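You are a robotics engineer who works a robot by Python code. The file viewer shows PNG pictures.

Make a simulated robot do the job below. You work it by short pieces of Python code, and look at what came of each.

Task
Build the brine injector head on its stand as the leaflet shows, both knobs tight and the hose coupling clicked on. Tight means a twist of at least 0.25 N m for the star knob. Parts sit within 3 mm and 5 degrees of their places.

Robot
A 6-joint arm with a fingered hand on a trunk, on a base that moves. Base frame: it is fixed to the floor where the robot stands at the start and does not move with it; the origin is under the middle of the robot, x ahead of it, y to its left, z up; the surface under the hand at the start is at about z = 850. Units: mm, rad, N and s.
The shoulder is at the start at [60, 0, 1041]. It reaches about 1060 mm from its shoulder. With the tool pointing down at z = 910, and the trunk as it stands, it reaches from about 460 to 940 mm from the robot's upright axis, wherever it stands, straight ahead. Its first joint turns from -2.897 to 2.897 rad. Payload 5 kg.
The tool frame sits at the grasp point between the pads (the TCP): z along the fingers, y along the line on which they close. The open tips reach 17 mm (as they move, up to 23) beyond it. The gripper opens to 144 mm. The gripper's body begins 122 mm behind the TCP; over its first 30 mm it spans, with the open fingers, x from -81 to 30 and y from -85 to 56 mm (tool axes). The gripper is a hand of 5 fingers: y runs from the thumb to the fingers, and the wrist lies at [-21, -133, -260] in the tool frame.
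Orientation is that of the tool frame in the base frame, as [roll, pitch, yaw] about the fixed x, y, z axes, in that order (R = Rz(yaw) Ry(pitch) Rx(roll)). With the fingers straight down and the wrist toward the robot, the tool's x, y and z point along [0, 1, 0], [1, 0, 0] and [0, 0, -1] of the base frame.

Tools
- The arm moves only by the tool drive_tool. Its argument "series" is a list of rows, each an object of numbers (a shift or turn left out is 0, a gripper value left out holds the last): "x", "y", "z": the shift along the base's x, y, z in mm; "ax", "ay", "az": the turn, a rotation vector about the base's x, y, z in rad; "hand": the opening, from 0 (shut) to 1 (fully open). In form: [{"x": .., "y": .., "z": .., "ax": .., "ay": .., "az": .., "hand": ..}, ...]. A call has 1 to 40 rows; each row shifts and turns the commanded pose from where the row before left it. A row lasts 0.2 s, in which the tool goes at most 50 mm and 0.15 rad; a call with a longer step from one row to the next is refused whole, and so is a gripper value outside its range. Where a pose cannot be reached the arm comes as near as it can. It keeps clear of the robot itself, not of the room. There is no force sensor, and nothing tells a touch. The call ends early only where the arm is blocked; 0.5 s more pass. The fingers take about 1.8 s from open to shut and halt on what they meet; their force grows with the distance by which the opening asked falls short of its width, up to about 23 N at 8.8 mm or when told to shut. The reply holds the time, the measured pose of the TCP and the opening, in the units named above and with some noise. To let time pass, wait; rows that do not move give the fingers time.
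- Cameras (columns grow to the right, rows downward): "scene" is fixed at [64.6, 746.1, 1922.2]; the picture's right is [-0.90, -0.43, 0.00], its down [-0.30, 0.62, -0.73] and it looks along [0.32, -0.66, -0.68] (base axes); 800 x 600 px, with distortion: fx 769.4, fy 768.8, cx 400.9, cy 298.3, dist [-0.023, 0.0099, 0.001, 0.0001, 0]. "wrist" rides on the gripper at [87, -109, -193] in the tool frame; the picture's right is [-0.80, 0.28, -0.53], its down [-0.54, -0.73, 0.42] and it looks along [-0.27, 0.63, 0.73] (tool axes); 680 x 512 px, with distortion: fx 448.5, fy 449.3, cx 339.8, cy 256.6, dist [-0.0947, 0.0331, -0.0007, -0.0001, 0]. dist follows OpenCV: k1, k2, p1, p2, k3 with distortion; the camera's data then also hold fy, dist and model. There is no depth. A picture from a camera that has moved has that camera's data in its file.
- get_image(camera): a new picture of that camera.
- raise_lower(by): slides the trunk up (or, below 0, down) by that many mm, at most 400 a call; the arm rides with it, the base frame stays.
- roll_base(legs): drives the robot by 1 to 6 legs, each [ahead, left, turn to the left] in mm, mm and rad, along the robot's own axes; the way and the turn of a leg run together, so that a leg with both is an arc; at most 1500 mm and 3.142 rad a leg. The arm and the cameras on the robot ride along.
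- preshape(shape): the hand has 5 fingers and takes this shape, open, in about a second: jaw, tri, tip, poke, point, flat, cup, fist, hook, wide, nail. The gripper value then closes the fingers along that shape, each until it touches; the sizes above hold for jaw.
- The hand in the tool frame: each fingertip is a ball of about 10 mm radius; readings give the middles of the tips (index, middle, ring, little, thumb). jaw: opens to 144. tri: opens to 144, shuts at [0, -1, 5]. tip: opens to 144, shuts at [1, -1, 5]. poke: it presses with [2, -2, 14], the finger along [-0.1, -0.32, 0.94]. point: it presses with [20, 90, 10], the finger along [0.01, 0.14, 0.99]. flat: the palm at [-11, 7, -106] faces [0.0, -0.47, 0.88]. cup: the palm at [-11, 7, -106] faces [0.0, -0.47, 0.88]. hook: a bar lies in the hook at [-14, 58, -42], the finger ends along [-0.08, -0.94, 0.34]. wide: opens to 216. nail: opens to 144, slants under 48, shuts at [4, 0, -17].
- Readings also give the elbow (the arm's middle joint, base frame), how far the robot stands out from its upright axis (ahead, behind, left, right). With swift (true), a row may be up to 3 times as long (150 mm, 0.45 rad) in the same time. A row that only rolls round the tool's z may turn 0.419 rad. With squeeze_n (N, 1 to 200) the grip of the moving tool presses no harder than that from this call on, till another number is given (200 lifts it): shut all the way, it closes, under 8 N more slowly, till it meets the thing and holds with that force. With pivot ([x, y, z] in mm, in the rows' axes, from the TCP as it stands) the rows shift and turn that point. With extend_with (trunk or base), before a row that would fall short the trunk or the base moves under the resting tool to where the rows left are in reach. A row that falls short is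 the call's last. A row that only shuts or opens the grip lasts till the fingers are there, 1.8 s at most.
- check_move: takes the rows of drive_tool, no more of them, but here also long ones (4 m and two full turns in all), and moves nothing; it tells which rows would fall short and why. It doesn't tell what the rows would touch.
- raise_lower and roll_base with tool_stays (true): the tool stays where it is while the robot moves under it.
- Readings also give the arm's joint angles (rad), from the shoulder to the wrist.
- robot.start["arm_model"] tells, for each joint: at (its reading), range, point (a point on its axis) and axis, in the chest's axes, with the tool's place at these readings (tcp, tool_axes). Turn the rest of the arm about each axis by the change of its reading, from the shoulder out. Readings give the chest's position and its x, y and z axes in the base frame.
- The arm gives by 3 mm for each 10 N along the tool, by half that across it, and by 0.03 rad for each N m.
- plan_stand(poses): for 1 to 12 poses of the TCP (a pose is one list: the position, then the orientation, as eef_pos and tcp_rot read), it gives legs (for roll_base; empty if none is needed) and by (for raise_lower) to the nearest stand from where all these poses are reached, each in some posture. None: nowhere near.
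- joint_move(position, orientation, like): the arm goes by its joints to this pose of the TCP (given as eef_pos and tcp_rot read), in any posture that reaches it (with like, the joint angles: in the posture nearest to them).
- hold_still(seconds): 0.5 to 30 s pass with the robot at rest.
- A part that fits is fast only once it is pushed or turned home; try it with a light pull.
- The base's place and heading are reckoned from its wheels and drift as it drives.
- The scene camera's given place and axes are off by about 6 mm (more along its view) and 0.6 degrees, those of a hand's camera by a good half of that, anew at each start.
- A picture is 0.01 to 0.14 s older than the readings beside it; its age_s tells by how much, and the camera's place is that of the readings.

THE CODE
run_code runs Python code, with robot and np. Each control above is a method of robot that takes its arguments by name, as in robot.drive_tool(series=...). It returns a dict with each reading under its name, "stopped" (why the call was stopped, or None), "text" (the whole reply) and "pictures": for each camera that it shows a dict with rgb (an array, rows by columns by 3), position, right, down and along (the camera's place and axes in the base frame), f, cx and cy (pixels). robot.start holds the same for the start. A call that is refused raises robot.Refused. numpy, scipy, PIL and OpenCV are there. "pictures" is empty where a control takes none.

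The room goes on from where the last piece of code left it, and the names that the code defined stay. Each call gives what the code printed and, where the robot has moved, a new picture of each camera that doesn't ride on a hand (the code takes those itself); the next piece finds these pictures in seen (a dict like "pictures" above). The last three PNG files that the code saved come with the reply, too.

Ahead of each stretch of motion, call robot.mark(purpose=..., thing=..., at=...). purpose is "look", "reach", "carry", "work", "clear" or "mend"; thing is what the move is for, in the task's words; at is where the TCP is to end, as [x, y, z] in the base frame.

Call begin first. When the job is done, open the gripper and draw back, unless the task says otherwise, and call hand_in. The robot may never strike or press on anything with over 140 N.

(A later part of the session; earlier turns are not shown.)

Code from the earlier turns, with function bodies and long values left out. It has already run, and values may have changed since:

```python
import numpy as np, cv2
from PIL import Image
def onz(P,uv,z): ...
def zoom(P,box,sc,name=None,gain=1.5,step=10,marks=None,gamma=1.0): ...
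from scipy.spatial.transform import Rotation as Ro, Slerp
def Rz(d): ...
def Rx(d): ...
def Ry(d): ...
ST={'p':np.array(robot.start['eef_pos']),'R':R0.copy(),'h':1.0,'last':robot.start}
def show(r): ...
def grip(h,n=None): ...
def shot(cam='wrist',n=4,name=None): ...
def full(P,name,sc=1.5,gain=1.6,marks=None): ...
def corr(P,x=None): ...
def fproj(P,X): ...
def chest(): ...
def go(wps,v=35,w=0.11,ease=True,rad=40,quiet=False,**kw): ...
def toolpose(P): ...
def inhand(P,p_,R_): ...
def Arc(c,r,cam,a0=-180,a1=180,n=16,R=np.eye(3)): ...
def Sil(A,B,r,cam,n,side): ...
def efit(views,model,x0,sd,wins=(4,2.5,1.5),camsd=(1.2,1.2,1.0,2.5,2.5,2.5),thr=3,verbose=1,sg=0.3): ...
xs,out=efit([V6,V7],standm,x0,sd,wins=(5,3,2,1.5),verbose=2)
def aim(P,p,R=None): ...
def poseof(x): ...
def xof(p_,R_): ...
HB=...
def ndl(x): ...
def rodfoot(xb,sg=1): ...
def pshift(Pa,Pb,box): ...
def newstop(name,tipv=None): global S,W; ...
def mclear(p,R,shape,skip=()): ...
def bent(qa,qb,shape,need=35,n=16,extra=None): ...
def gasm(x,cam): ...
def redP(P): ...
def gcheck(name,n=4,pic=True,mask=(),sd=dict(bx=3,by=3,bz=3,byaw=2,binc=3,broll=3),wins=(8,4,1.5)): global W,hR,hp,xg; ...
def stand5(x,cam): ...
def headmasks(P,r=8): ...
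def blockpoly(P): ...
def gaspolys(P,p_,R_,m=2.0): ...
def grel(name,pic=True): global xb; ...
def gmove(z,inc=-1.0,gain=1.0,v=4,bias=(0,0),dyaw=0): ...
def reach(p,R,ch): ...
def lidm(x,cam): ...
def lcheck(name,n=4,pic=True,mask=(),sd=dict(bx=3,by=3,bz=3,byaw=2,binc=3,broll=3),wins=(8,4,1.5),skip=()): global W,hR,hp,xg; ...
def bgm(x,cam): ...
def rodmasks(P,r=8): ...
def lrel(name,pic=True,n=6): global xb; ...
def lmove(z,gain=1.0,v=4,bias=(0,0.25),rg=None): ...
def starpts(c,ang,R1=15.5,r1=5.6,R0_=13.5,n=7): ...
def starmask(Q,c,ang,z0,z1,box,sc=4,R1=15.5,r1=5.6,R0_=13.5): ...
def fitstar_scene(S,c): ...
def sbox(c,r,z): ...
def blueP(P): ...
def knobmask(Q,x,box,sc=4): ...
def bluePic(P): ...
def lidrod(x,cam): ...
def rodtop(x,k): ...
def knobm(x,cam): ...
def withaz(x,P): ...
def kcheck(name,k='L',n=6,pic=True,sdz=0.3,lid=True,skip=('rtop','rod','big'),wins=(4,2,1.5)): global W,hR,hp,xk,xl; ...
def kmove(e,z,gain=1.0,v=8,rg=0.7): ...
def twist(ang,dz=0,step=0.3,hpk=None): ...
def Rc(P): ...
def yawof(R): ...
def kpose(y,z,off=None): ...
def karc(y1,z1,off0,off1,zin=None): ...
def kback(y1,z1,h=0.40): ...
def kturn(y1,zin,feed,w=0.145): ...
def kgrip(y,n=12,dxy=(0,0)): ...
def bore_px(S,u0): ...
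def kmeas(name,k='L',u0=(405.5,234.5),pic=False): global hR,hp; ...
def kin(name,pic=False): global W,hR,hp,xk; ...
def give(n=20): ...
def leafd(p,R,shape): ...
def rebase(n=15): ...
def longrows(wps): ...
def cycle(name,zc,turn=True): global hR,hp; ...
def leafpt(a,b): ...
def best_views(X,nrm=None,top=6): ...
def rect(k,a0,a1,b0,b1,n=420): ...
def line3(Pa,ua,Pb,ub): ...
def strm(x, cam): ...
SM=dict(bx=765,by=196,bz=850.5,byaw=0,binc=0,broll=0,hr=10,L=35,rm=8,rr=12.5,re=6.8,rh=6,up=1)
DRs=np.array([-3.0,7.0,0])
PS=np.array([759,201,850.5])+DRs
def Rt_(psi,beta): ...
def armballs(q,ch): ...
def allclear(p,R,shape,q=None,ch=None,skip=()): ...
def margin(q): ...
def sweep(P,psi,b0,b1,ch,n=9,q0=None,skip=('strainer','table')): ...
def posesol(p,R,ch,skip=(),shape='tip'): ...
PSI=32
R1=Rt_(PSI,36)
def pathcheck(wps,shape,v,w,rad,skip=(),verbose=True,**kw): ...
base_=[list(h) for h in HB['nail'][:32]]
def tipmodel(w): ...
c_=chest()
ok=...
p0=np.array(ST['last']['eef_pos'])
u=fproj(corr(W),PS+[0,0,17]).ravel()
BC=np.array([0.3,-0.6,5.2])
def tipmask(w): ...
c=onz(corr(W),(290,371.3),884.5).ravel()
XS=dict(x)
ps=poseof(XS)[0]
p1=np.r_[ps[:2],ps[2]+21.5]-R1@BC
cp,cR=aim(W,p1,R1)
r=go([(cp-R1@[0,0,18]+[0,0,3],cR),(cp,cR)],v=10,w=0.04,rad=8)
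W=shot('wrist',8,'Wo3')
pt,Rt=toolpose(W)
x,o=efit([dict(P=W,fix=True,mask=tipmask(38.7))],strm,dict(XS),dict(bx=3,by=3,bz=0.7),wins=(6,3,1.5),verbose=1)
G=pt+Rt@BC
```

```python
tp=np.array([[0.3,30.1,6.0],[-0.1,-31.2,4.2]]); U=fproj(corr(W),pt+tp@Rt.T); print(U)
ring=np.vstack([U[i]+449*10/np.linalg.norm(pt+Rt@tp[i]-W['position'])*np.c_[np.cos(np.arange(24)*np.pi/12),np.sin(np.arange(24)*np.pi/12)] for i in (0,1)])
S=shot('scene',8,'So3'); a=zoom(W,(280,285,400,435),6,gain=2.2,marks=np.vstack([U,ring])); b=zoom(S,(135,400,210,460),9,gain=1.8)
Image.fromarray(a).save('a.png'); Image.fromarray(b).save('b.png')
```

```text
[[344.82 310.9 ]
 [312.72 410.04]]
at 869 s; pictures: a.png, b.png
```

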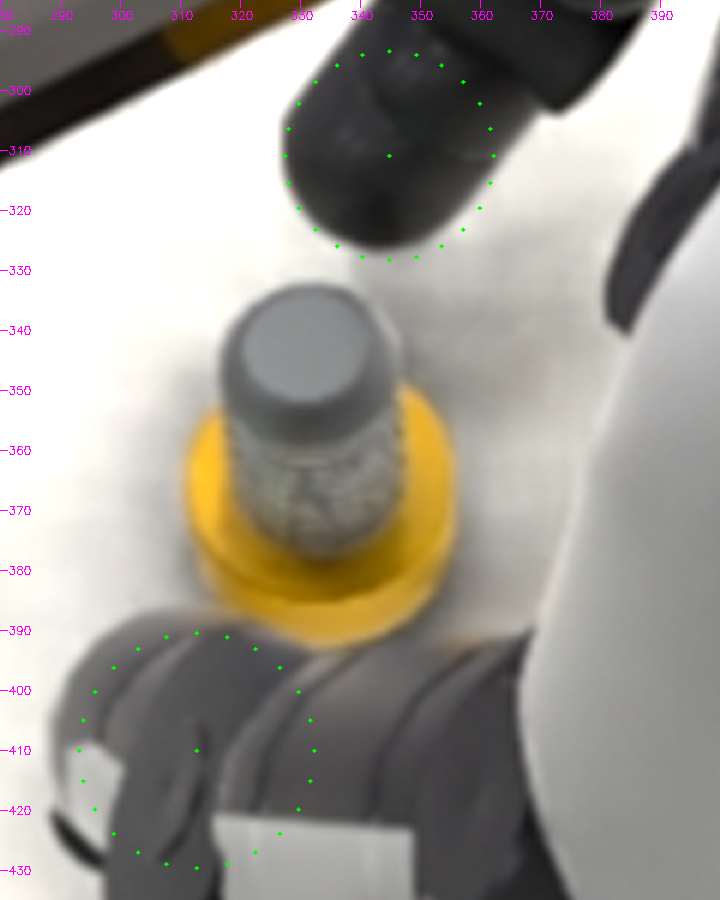

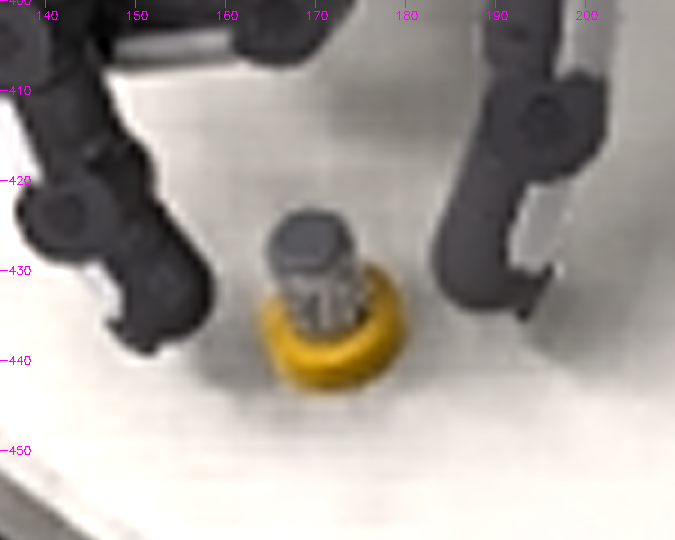

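```python
d=np.array([1.5,-0.9,0.5]); r=robot.drive_tool(series=[dict(x=d[0],y=d[1],z=d[2]),dict(hand=0.0)],squeeze_n=8); ST['p']=ST['p']+d; ST['h']=0.0; show(r)
W=shot('wrist',8,'Wo4'); pt,Rt=toolpose(W); XS=dict(x)
x,o=efit([dict(P=W,fix=True,mask=tipmask(16))],strm,dict(XS),dict(bx=3,by=3,bz=0.7,binc=2,broll=2),wins=(6,3,1.5),verbose=1)
G=pt+Rt@BC; print('grip point rel. strainer',((G-poseof(x)[0])@Rz(PSI)).round(1))
S=shot('scene',8,'So4'); zoom(S,(135,400,210,460),9,'b.png',gain=1.8)
zoom(W,(280,290,400,410),7,'a.png',gain=1.6,marks=np.vstack([o[0]['u'][o[0]['ok']]]));
```

```text
t 870.7 pos [761.3 202.8 876.1] err [ 0.45 -3.22 -2.4 ] rot err mrad [4.  6.6 1.1] w 12.0 stop None
  tips [[1.8, 13.1, 6.1], [-13.5, -4.3, -75.4], [-35.0, -9.5, -86.0], [-51.0, -10.3, -93.5], [0.2, -18.4, 4.4]] q [0.106, 0.691, 0.0, 1.325, 0.614, 1.299, -1.26]
  view 0 n 19 mad 0.21 [0. 0. 0. 0. 0. 0.]
  bx 754.14±0.60, by 205.51±0.81, bz 851.77±0.64, binc -1.09±1.53, broll -0.77±1.15
grip point rel. strainer [ 2.5 -1.4 20.6]
at 871 s; pictures: scene, b.png, a.png
```

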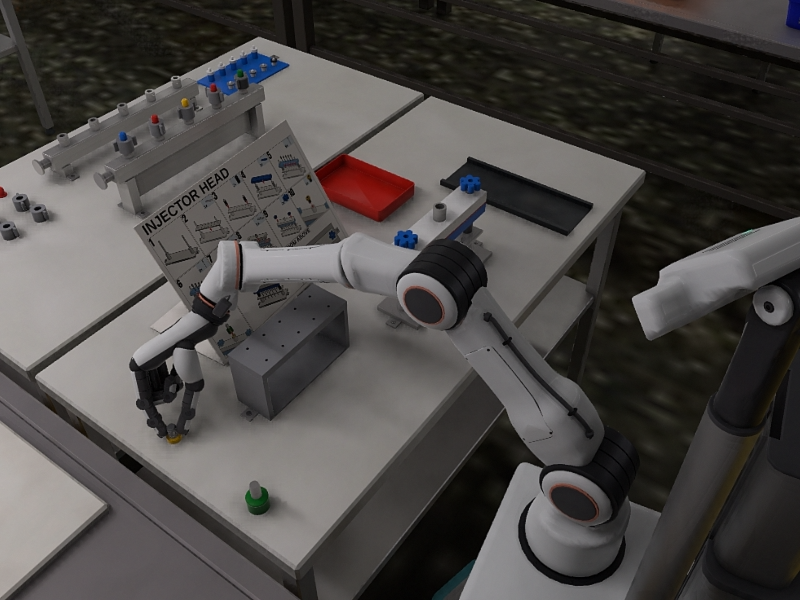

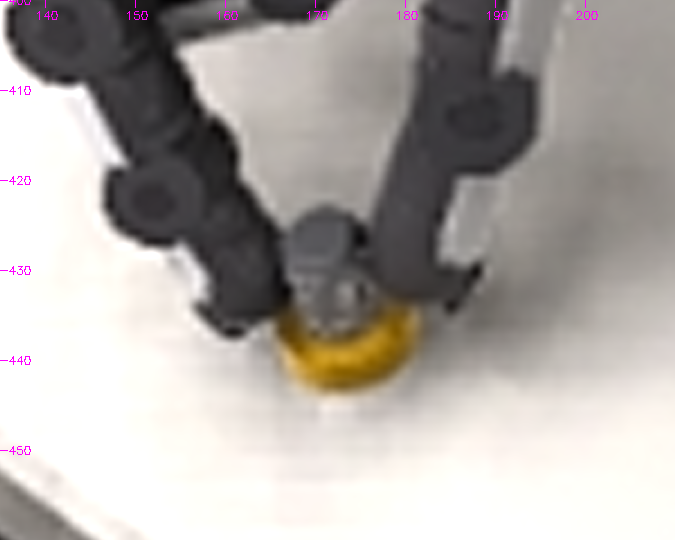

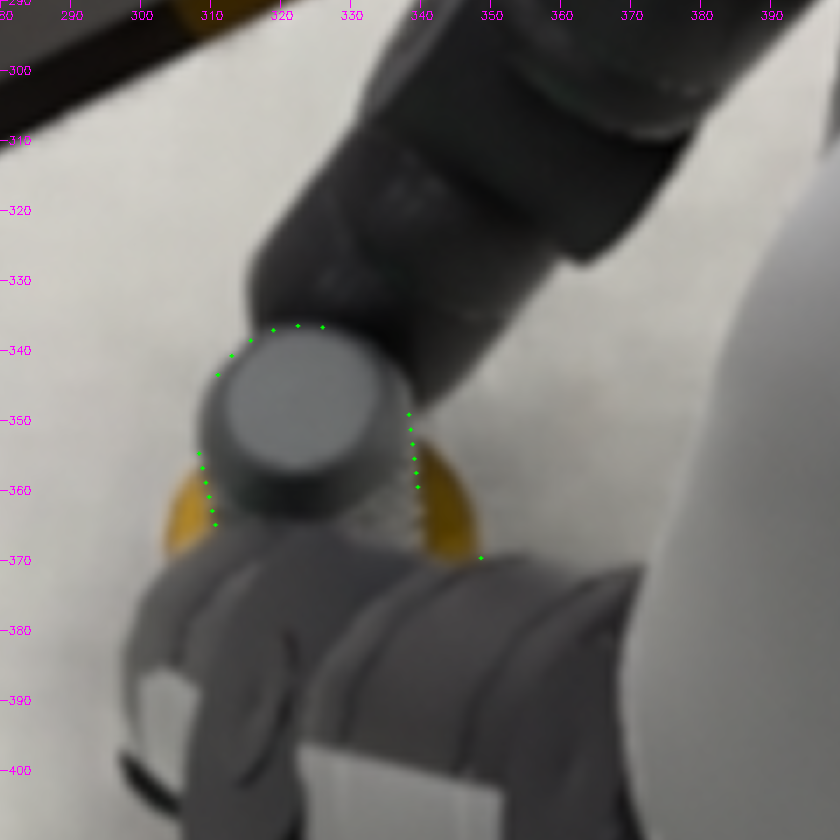

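```python
XS=dict(x,binc=0,broll=0,bz=851.3); hp,hR=inhand(W,*poseof(XS)); print(hp.round(1),hR[:,2].round(2))
print('table left edge',onz(corr(S),np.array([(36,378),(297,571.)]),850.5)+DRs)
ch=chest(); qn=np.array(ST['last']['joint angles']); HB['tip']=tipmodel(34)
res=[]
for psi in (20,26,32,38):
  for xL,yL in [(755,205),(770,205),(785,200),(800,195),(770,190),(790,185),(810,180)]:
    xh=np.array([-np.sin(np.radians(psi)),np.cos(np.radians(psi)),0]); P=np.array([xL,yL,864.])
    s1=sweep(P,psi,30,-52,ch,q0=qn); s2=sweep(P-16*xh,psi,28,30,ch,n=2,q0=qn)
    if s1 and s2: res.append((min(s1[1][0],s2[1][0]),psi,xL,yL,round(s1[0],2),s1[1],s2[1],round(float(s1[2]),2)))
for t_ in sorted(res,reverse=True)[:12]: print(t_)
```

```text
[-11.1  -3.1  23. ] [ 0.59 -0.   -0.81]
table left edge [[1068.66  206.53  850.5 ]
 [ 440.39  319.06  850.5 ]]
(23, 20, 785, 200, 0.53, (23, 'neigh'), (23, 'leaf'), 0.44)
(21, 32, 770, 205, 0.41, (21, 'neigh'), (24, 'leaf'), 0.59)
(21, 26, 770, 205, 0.48, (21, 'neigh'), (24, 'rack'), 0.49)
(19, 32, 755, 205, 0.4, (20, 'rack'), (19, 'rack'), 0.6)
(17, 26, 785, 200, 0.48, (23, 'neigh'), (17, 'leaf'), 0.47)
(17, 26, 770, 190, 0.46, (17, 'rack'), (18, 'leaf'), 0.5)
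(17, 20, 770, 205, 0.51, (19, 'rack'), (17, 'rack'), 0.45)
(14, 32, 785, 200, 0.42, (23, 'neigh'), (14, 'leaf'), 0.58)
(14, 20, 800, 195, 0.55, (25, 'neigh'), (14, 'leaf'), 0.43)
(13, 32, 770, 190, 0.4, (18, 'coupling'), (13, 'leaf'), 0.62)
(11, 26, 755, 205, 0.46, (16, 'rack'), (11, 'rack'), 0.51)
(11, 20, 770, 190, 0.5, (12, 'rack'), (11, 'rack'), 0.46)
at 871 s; pictures: none, as the robot has not moved
```

```python
PSI2=22; BG=np.array([1.0,-2.6,5.2])
def tiltpath(G0,G1,psi0,psi1,b0,b1,lift,n=10,bc=None,corr_=None):
    bc=BG if bc is None else bc; wp=[]
    for t in np.linspace(0,1,n+1)[1:]:
        R=Rt_(psi0+(psi1-psi0)*t,b0+(b1-b0)*t); G=G0+(G1-G0)*t+np.array([0,0,lift*np.sin(np.pi*t)**0.6]); wp.append((G-R@bc,R))
    return wp
dP=W['cmd'][0]-pt; dR=Rt.T@W['cmd'][1]; print(dP, Ro.from_matrix(dR).as_rotvec())
G0=pt+Rt@BG; G1=np.array([782,200,850.5+12.05+0.8+4.5])
wp=[(pt+[0,0,8]+dP,W['cmd'][1])]+[(p_+dP,R_@dR) for p_,R_ in tiltpath(G0+[0,0,8],G1,PSI,PSI2,36,-52.5,10)]
ok=pathcheck(wp,'tip',12,0.09,3,skip=('strainer',))
```

```text
[1.57 2.84 2.07] [-0.   -0.01  0.  ]
20 every row is in reach
[761, 206, 883] 17 table q6 1.29 ; [762, 206, 888] 22 table q6 1.23 ; [763, 206, 890] 24 table q6 1.15 ; [764, 206, 891] 25 table q6 1.06 ; [766, 206, 892] 26 table q6 0.97 ; [767, 206, 893] 26 table q6 0.88 ; [768, 206, 893] 26 table q6 0.80 ; [769, 206, 893] 26 table q6 0.72 ; [771, 206, 892] 25 table q6 0.64 ; [772, 206, 892] 25 table q6 0.58 ; [773, 206, 891] 24 table q6 0.54 ; [775, 207, 890] 23 table q6 0.52 ; [776, 207, 889] 22 table q6 0.53 ; [777, 207, 888] 21 table q6 0.55 ; [779, 207, 886] 19 table q6 0.60 ; [780, 207, 884] 18 table q6 0.67 ; [781, 207, 882] 16 table q6 0.75 ; [783, 207, 879] 13 table q6 0.83 ; [784, 207, 875] 10 table q6 0.91 ; [785, 207, 874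] 8 table q6 0.95 ; 
q end [-0.53  0.53  0.    1.66 -1.69  0.95  0.59] max dq 0.24
at 871 s; pictures: scene
```

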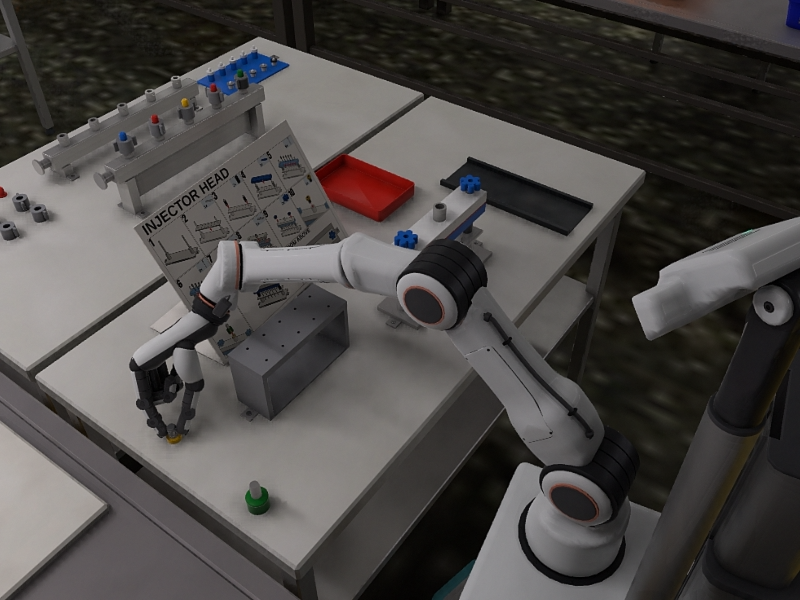

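```python
robot.mark(purpose='carry',thing='strainer, laid on its side to be turned over',at=[float(v) for v in wp[-1][0]-[0,0,5]])
r=go(wp,v=12,w=0.09,rad=3)
W=shot('wrist',8,'Wo5'); pt,Rt=toolpose(W); x0=dict(SM,m0=8); x0.update(xof(pt+Rt@hp,Rt@hR)); print(pt+Rt@hp,(Rt@hR)[:,2],pt+Rt@BG)
S=shot('scene',8,'So5'); zoom(S,(120,395,200,460),9,'b.png',gain=1.8)
zoom(W,(280,290,400,410),7,'a.png',gain=1.6,marks=fproj(corr(W),np.vstack([v[0] for v in strm(x0,W['position']).values()])));
```

```text
t 875.9 pos [784.2 204.  872. ] err [-0.47 -3.08 -1.88] rot err mrad [2.9 4.8 4.6] w 11.4 stop None
  tips [[1.7, 12.5, 6.5], [-12.1, -2.8, -83.3], [-35.8, -5.1, -93.3], [-51.6, -8.1, -99.9], [0.2, -18.4, 4.4]] q [-0.517, 0.524, 0.0, 1.676, -1.689, 0.934, 0.593]
[790.17 179.76 867.1 ] [-0.38  0.92  0.01] [782.43 199.84 868.24]
at 876 s; pictures: scene, b.png, a.png
```

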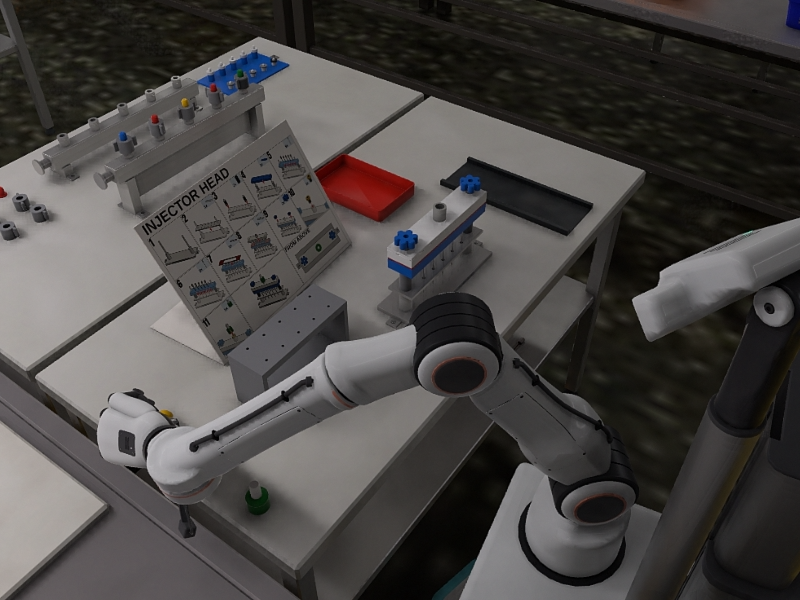

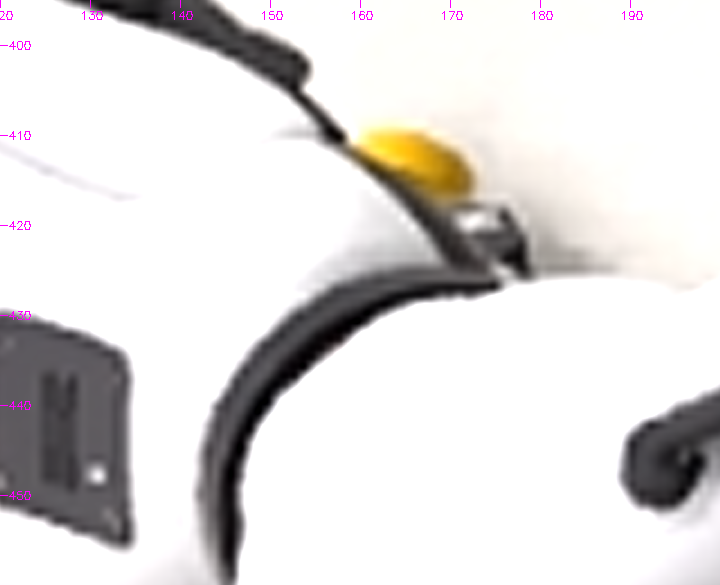

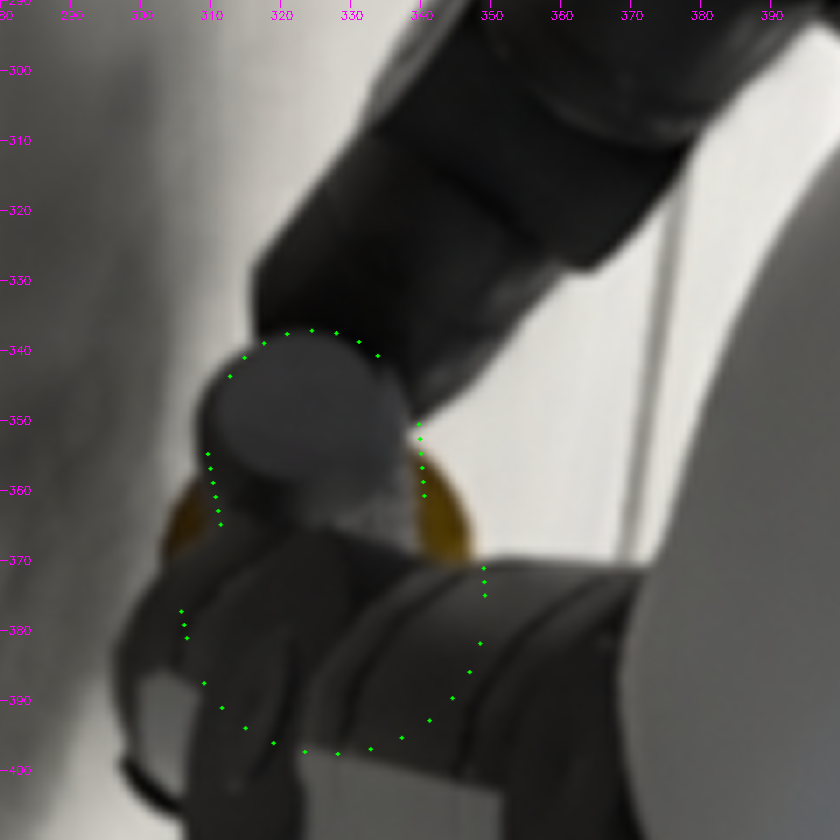

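```python
r=go([(ST['p']+[0,0,-3.4],None)],v=2.5)
r=robot.drive_tool(series=[dict(hand=0.165),{},{}]); ST['h']=0.165; show(r)
W=shot('wrist',8,'Wo6'); pt,Rt=toolpose(W); print(pt+Rt@BG)
S=shot('scene',8,'So6'); zoom(S,(120,395,200,460),9,'b.png',gain=1.5)
zoom(W,(280,290,400,410),7,'a.png',gain=2.6);
```

```text
t 876.9 pos [784.7 203.4 869. ] err [ 0.03 -3.68 -1.48] rot err mrad [2.9 4.8 4.6] w 11.5 stop None
  tips [[1.5, 11.4, 7.1], [-12.1, -2.8, -83.3], [-35.8, -5.1, -93.3], [-51.6, -8.1, -99.9], [1.2, -18.8, 4.0]] q [-0.515, 0.531, 0.0, 1.674, -1.695, 0.932, 0.6]
t 878.8 pos [784.6 203.6 869.2] err [-0.07 -3.48 -1.28] rot err mrad [2.9 4.8 4.6] w 23.3 stop None
  tips [[0.7, 23.1, 6.5], [-12.3, -5.1, -67.5], [-35.5, -9.4, -79.4], [-52.5, -11.8, -88.2], [-0.3, -23.2, 4.8]] q [-0.515, 0.531, 0.0, 1.674, -1.695, 0.932, 0.6]
[783.13 199.   864.6 ]
at 879 s; pictures: scene, b.png, a.png
```

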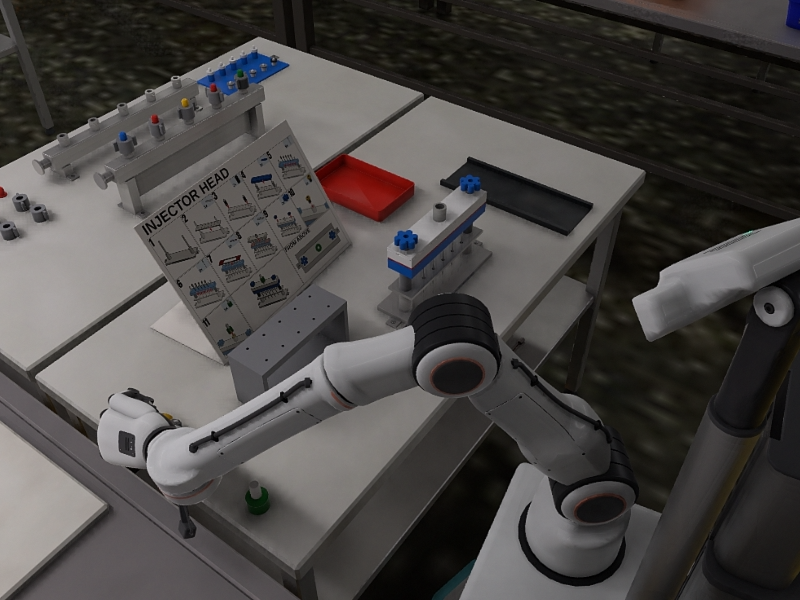

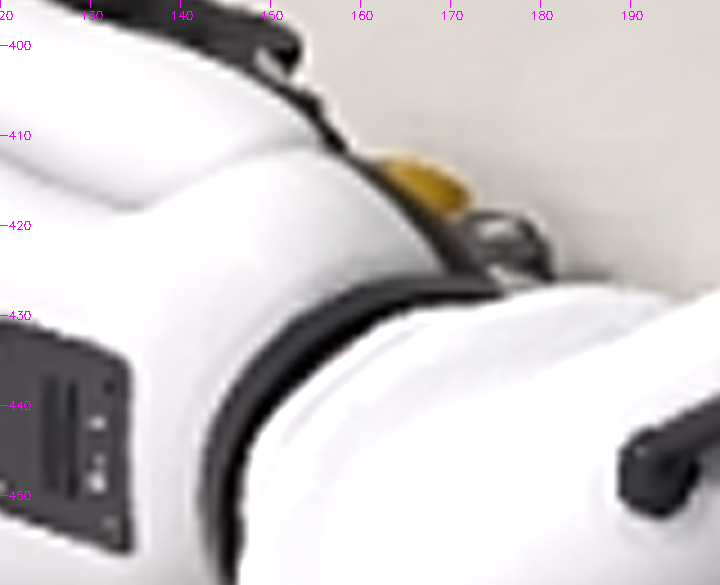

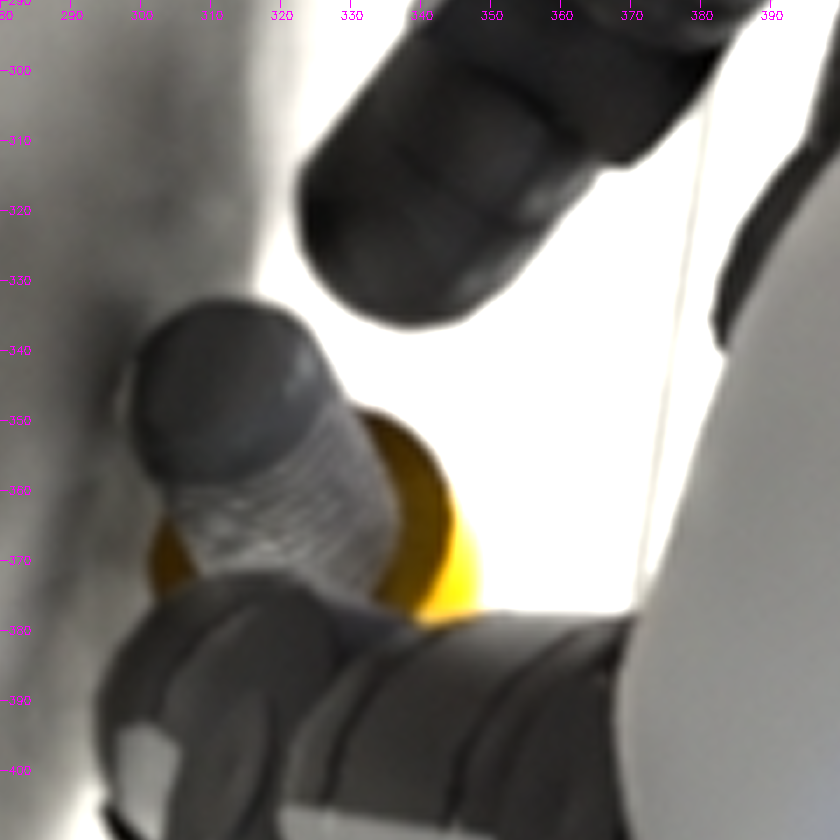

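```python
def strl(x,cam):
    p_,R_=poseof(x); A=lambda s:p_+R_@[0,0,s]; m={}; v=(cam-A(15))@R_[:,2]/np.linalg.norm(cam-A(15))
    for sd_ in(-1,1):
        m['mesh%d'%sd_]=Sil(A(x['hr']+x.get('m0',7)),A(x['L']-3.5),x['rm'],cam,6,sd_)
        m['rim%d'%sd_]=Sil(A(1.5),A(x['hr']-1.5),x['rr'],cam,4,sd_)
    if x['up']>0:
        m['bot']=Arc(A(0.6),x['rr']-0.15,cam,-75,75,10,R_)
        m['sh']=Arc(A(x['hr']-0.5),x['rr']-0.2,cam,105,135,3,R_); m['sh2']=Arc(A(x['hr']-0.5),x['rr']-0.2,cam,-135,-105,3,R_)
        m['end']=Arc(A(x['L']-1.0),x['rm']-0.9,cam,115,245,8,R_)
    else:
        m['face']=Arc(A(0.3),x['rr']-0.3,cam,105,255,10,R_)
        m['sh']=Arc(A(x['hr']-0.4),x['rr']-0.2,cam,-75,75,12,R_)
        if x.get('hole',1): m['hole']=Arc(A(0),x['rh'],cam,-180,180,14,R_)
        m['end']=Arc(A(x['L']-2),x['rm']-0.3,cam,-65,65,8,R_)
    return m
XL=dict(SM,bx=790.5,by=179.5,bz=864.1,byaw=15,binc=-100.5,broll=0,m0=3)
x,o=efit([dict(P=W,fix=True,mask=tipmask(23))],strl,XL,dict(bx=3,by=3,bz=0.7,byaw=10,binc=1),wins=(7,4,2,1.5),verbose=1); XL=dict(x)
zoom(W,(280,290,400,410),7,'a.png',gain=2.6,marks=o[0]['u'][o[0]['ok']]);
```

```text
view 0 n 32 mad 0.25 [0. 0. 0. 0. 0. 0.]
  bx 787.94±0.85, by 184.00±0.70, bz 863.58±0.24, byaw 24.72±0.37, binc -99.20±0.38
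at 879 s; pictures: a.png
```

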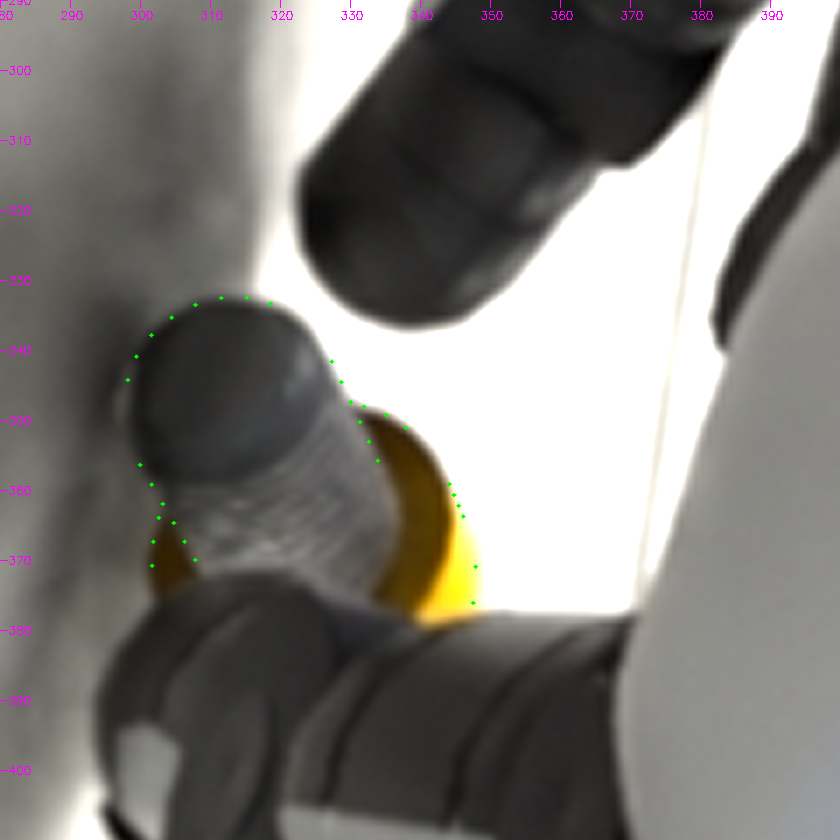

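```python
dP=W['cmd'][0]-pt; dR=Rt.T@W['cmd'][1]; pl,Rl=poseof(XL); PSI3=24.0; B3=28
G0=pt+Rt@BC; G1=pl+Rl@[0,0,5]+[0,0,1+6]
wp=[(pt+[0,0,5]+dP,W['cmd'][1],0.27)]+[(p_+dP,R_@dR,0.27) for p_,R_ in tiltpath(G0+[0,0,5],G1,PSI2,PSI3,-52.5,B3,4,bc=BC)]
HB['tip']=tipmodel(39)
ok=pathcheck(wp,'tip',12,0.1,3,skip=('strainer','table')); print([allclear(w_[0]-dP,w_[1],'tip',skip=('strainer',))[0] for w_ in wp])
assert ok
robot.mark(purpose='reach',thing='strainer, by its rim',at=[float(v) for v in wp[-1][0]-dP-[0,0,6]])
r=go(wp,v=12,w=0.1,rad=3)
W=shot('wrist',8,'Wo7'); pt,Rt=toolpose(W)
S=shot('scene',8,'So7'); zoom(S,(125,385,205,450),10,'b.png',gain=1.5)
zoom(W,(270,290,390,410),7,'a.png',gain=1.8,marks=fproj(corr(W),np.vstack([v[0] for v in strl(dict(XL,up=-1),W['position']).values()])));
```

```text
16 every row is in reach
[785, 207, 875] 25 neigh q6 0.95 ; [785, 206, 877] 32 neigh q6 0.86 ; [785, 205, 878] 39 neigh q6 0.78 ; [785, 204, 879] 46 neigh q6 0.70 ; [785, 203, 880] 52 neigh q6 0.63 ; [786, 201, 880] 58 neigh q6 0.57 ; [786, 200, 881] 62 neigh q6 0.54 ; [786, 199, 881] 66 neigh q6 0.54 ; [786, 198, 881] 70 neigh q6 0.56 ; [787, 197, 881] 72 rack q6 0.61 ; [787, 195, 881] 63 rack q6 0.67 ; [787, 194, 880] 55 rack q6 0.75 ; [787, 193, 879] 47 rack q6 0.83 ; [788, 192, 878] 41 rack q6 0.92 ; [788, 191, 877] 35 rack q6 1.01 ; [788, 190, 876] 34 rack q6 1.04 ; 
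q end [ 0.07  0.62  0.    1.38  0.61  1.04 -1.08] max dq 0.25
[8, 10, 11, 11, 12, 12, 12, 12, 11, 10, 8]
t 882.4 pos [789.7 185.7 873.4] err [ 1.71 -4.38 -2.77] rot err mrad [2.3 4.2 3.6] w 38.9 stop None
  tips [[-0.2, 29.7, 5.7], [-13.4, -5.8, -65.7], [-35.5, -9.4, -79.4], [-52.5, -11.8, -88.2], [0.3, -30.2, 4.3]] q [0.08, 0.627, 0.0, 1.379, 0.611, 1.052, -1.098]
at 882 s; pictures: scene, b.png, a.png
```

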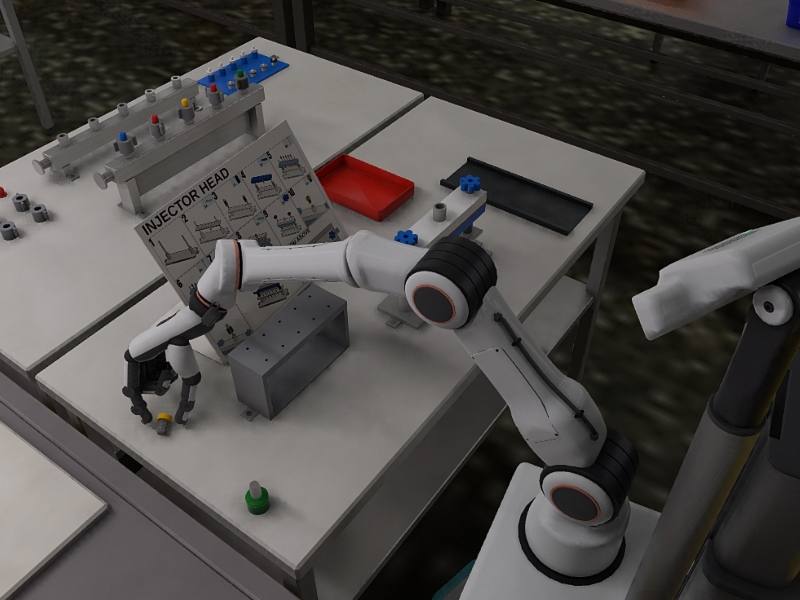

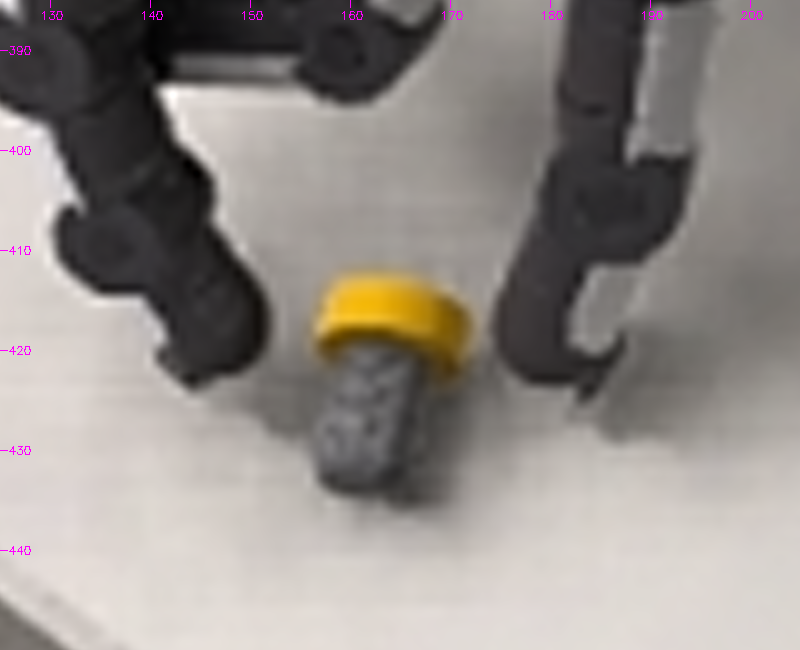

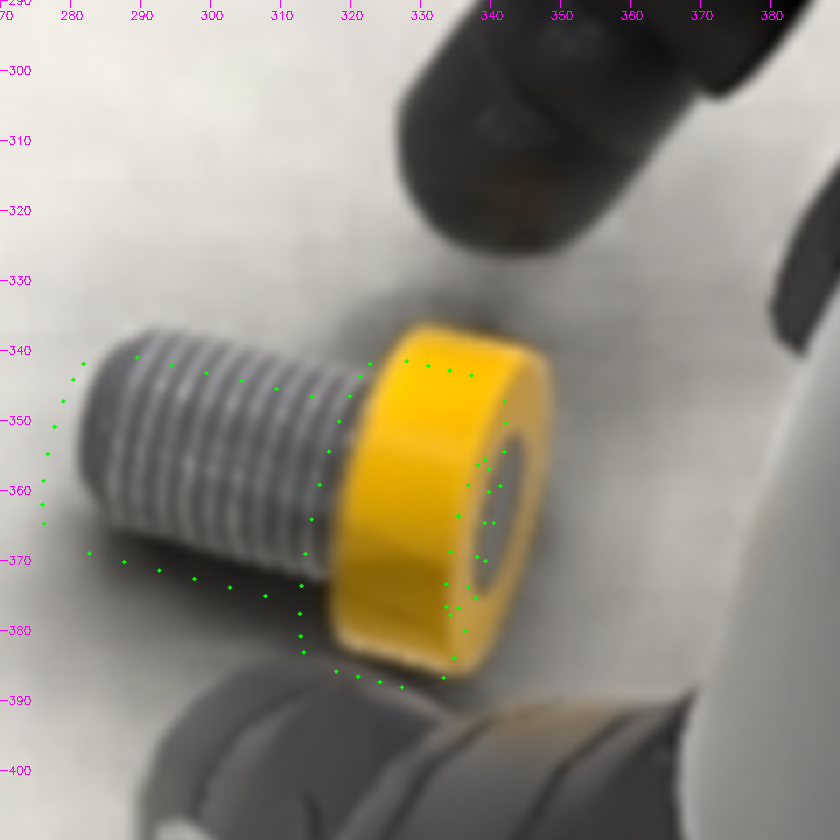

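```python
def shift_px(x,P,du):
    p_=poseof(x)[0]; Q=corr(P); u=fproj(Q,p_).ravel(); n=onz(Q,u+np.array(du),p_[2]).ravel(); return dict(x,bx=n[0],by=n[1])
x0=shift_px(dict(XL,up=-1,hole=1,m0=4,rh=6.6),W,(5,-3.5))
x,o=efit([dict(P=W,fix=True,mask=[])],strl,x0,dict(bx=3,by=3,bz=0.5,byaw=6,binc=2,L=1,hr=1,rh=1,rm=.3,rr=.3),wins=(3,2,1.5),verbose=1); XL=dict(x)
zoom(W,(270,290,390,410),7,'a.png',gain=1.8,marks=o[0]['u'][o[0]['ok']])
pl,Rl=poseof(XL); G=pt+Rt@BC; print('grip point rel. rim middle (tool y, along axis, up)',((G-pl-Rl@[0,0,5])@Rz(XL['byaw'])).round(1), G)
```

```text
view 0 n 64 mad 0.16 [0. 0. 0. 0. 0. 0.]
  bx 791.05±0.22, by 183.46±0.13, bz 863.69±0.49, byaw 22.06±0.28, binc -102.87±0.41, hr 9.33±0.11, L 34.23±0.13, rm 8.04±0.06, rr 12.71±0.06, rh 6.16±0.13
grip point rel. rim middle (tool y, along axis, up) [-1.3  1.9  6.6] [787.35 189.26 869.14]
at 882 s; pictures: a.png
```

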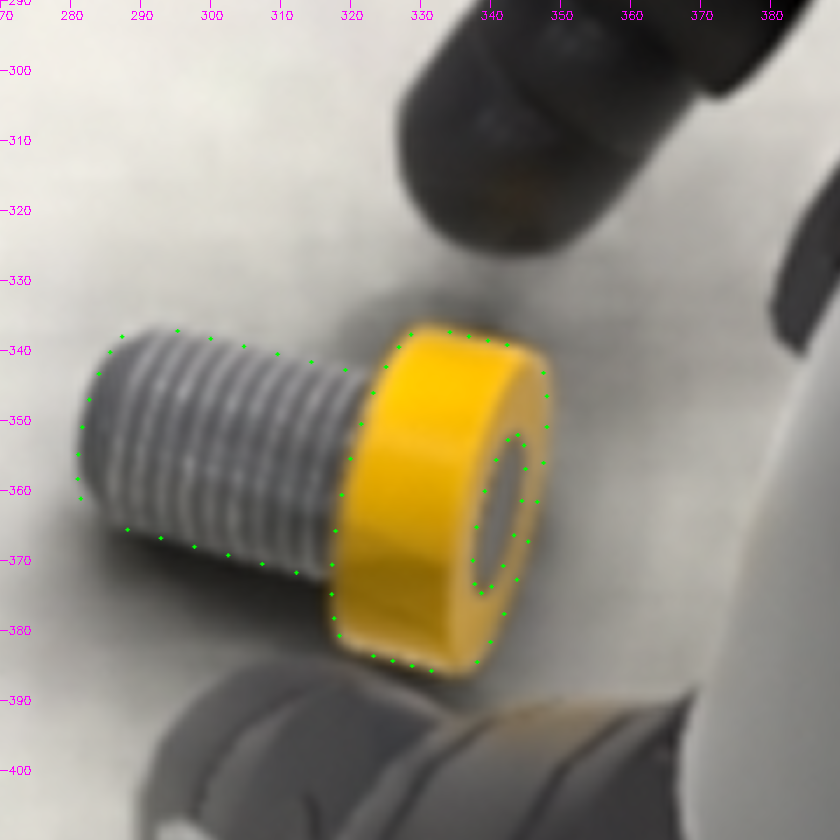

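```python
SM.update(rr=12.6,rm=8.0,hr=9.2,L=34.1,rh=6.1)
x,o=efit([dict(P=W,fix=True,mask=[])],strl,dict(XL,bz=864.4,rr=12.6,rm=8.0,hr=9.2,L=34.1,rh=6.1),dict(bx=3,by=3,bz=0.1,byaw=6,binc=2),wins=(3,2,1.5),verbose=1); XL=dict(x)
pl,Rl=poseof(XL); BG=np.array([0.8,-1.2,5.2]); R3=Rt_(XL['byaw'],B3); Gt=pl+Rl@[0,0,4.2]+[0,0,0.6]
cp,cR=aim(W,Gt-R3@BG,R3); print(cp-ST['p'])
r=go([(cp,cR)],v=3,w=0.03)
W=shot('wrist',8,'Wo8'); pt,Rt=toolpose(W)
x,o=efit([dict(P=W,fix=True,mask=[])],strl,dict(XL),dict(bx=3,by=3,bz=0.3,byaw=3,binc=1),wins=(5,3,1.5),verbose=1); XL=dict(x)
pl,Rl=poseof(XL); G=pt+Rt@BG; print('grip point rel. rim middle (tool y, along axis, up)',((G-pl-Rl@[0,0,4.6])@Rz(XL['byaw'])).round(1), G)
zoom(W,(270,290,390,410),7,'a.png',gain=1.8,marks=o[0]['u'][o[0]['ok']])
S=shot('scene',8,'So8'); zoom(S,(125,385,205,450),10,'b.png',gain=1.5);
```

```text
view 0 n 64 mad 0.19 [0. 0. 0. 0. 0. 0.]
  bx 790.71±0.07, by 183.33±0.05, bz 864.43±0.10, byaw 21.85±0.22, binc -103.31±0.27
[ 2.47 -2.38 -5.32]
t 883.8 pos [791.1 184.2 867.4] err [ 0.64 -3.49 -3.45] rot err mrad [2.2 2.9 5.2] w 38.9 stop None
  tips [[-0.2, 29.7, 5.7], [-13.4, -5.8, -65.7], [-35.5, -9.4, -79.4], [-52.5, -11.8, -88.2], [0.3, -30.2, 4.3]] q [0.082, 0.621, 0.0, 1.401, 0.637, 1.012, -1.084]
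  view 0 n 64 mad 0.2 [0. 0. 0. 0. 0. 0.]
  bx 789.35±0.12, by 182.34±0.08, bz 864.58±0.25, byaw 21.82±0.21, binc -103.32±0.24
grip point rel. rim middle (tool y, along axis, up) [ 0.3 -0.2  0.3] [788.07 186.39 863.87]
at 884 s; pictures: scene, a.png, b.png
```

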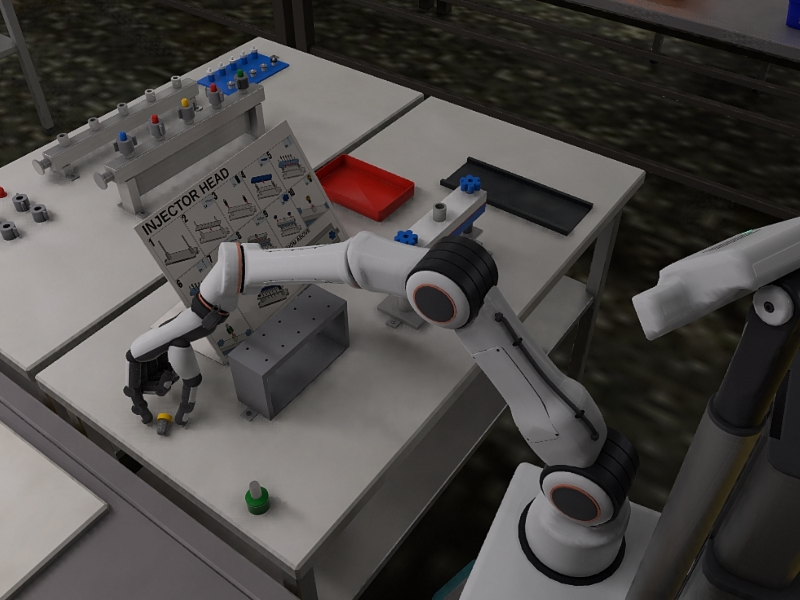

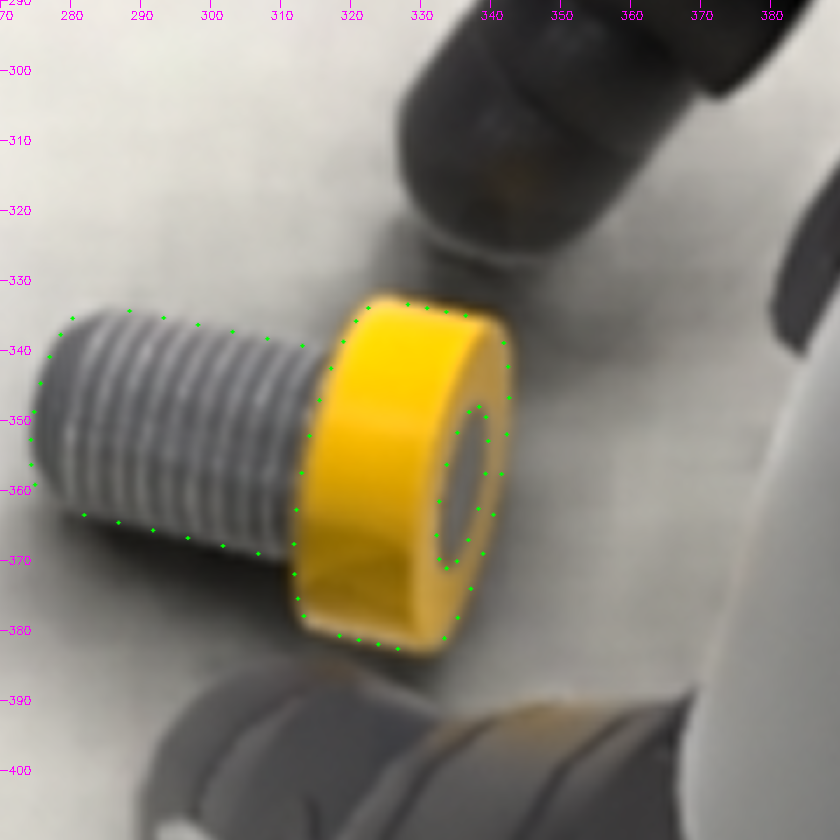

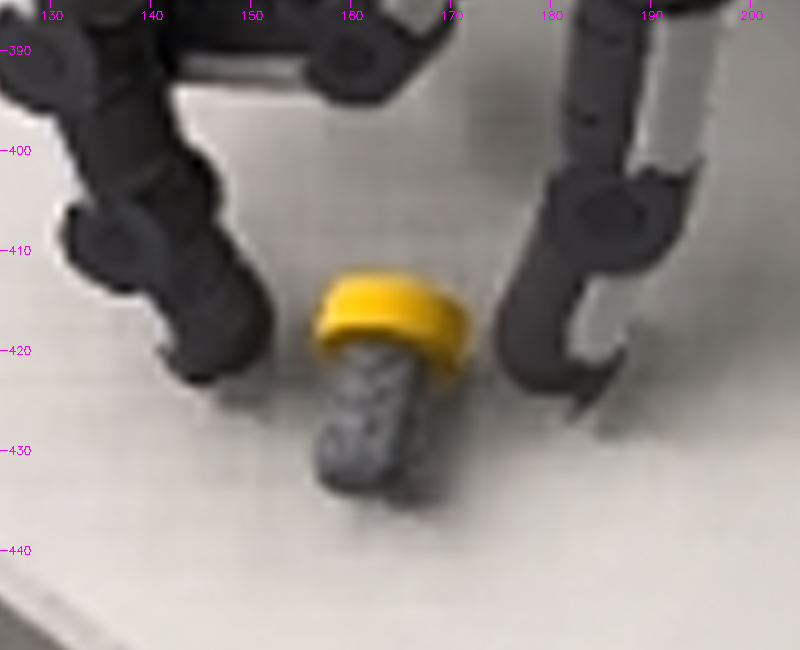

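```python
r=grip(0,10)
W=shot('wrist',8,'Wo9'); pt,Rt=toolpose(W)
x,o=efit([dict(P=W,fix=True,mask=tipmask(21))],strl,dict(XL),dict(bx=3,by=3,bz=0.5,byaw=4,binc=2),wins=(6,3,1.5),verbose=1); hp,hR=inhand(W,*poseof(x)); print(hp.round(1),hR[:,2].round(3))
a=zoom(W,(260,295,380,415),5.5,gain=1.8,marks=o[0]['u'][o[0]['ok']])
robot.mark(purpose='carry',thing='strainer into the port',at=[520.,-354.,1052.])
r=go([(ST['p']+[0,0,20],None)],v=8)
def sfit(name,n=8,mask=None,sd=None,wins=(4,2,1.5)):
    global W,pt,Rt,hp,hR,xs
    W=shot('wrist',n,name); pt,Rt=toolpose(W)
    def mdl(x,cam):
        R_=hR@Rx(x['a'])@Ry(x['b']); p_=hp+hR@[0,0,4.6]+np.array([x['dx'],x['dy'],x['dz']])-R_@[0,0,4.6]
        return strl(dict(SM,up=-1,m0=4,**xof(pt+Rt@p_,Rt@R_)),cam)
    x,o=efit([dict(P=W,fix=True,mask=tipmask(21) if mask is None else mask)],mdl,dict(a=0,b=0,dx=0,dy=0,dz=0),sd or dict(a=4,b=4,dx=1,dy=1,dz=0.5),wins=wins,verbose=0)
    R_=hR@Rx(x['a'])@Ry(x['b']); hp=hp+hR@[0,0,4.6]+np.array([x['dx'],x['dy'],x['dz']])-R_@[0,0,4.6]; hR=R_
    print(' rim middle in hand',(hp+hR@[0,0,4.6]).round(1),'axis',hR[:,2].round(3),'n',int(o[0]['ok'].sum())); return o[0]['u'][o[0]['ok']]
u_=sfit('Wo10'); b=zoom(W,(260,295,380,415),5.5,gain=1.8,marks=u_); Image.fromarray(np.hstack([a,b])).save('a.png')
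```

```text
t 885.1 pos [791.1 184.2 867.4] err [ 0.64 -3.49 -3.45] rot err mrad [2.2 2.9 5.2] w 21.4 stop None
  tips [[0.8, 18.2, 4.9], [-12.2, -5.0, -70.5], [-35.7, -9.2, -82.1], [-50.9, -11.3, -90.7], [-0.3, -23.2, 4.1]] q [0.082, 0.621, 0.0, 1.401, 0.637, 1.012, -1.084]
  view 0 n 50 mad 0.15 [0. 0. 0. 0. 0. 0.]
  bx 789.13±0.17, by 182.08±0.11, bz 864.70±0.36, byaw 22.57±0.26, binc -104.16±0.24
[-2.7 -1.8  2.4] [ 0.74 -0.01  0.67]
t 886.4 pos [790.6 185.9 890.2] err [ 0.14 -1.79 -0.65] rot err mrad [2.2 2.9 5.2] w 18.6 stop None
  tips [[1.6, 18.5, 5.9], [-11.9, -2.6, -82.9], [-35.8, -6.3, -92.8], [-51.6, -8.7, -100.1], [0.3, -22.5, 3.7]] q [0.08, 0.599, 0.0, 1.384, 0.6, 1.042, -1.049]
 rim middle in hand [ 0.6 -0.7  6.2] axis [ 0.74 -0.02  0.67] n 49
at 886 s; pictures: scene, a.png
```

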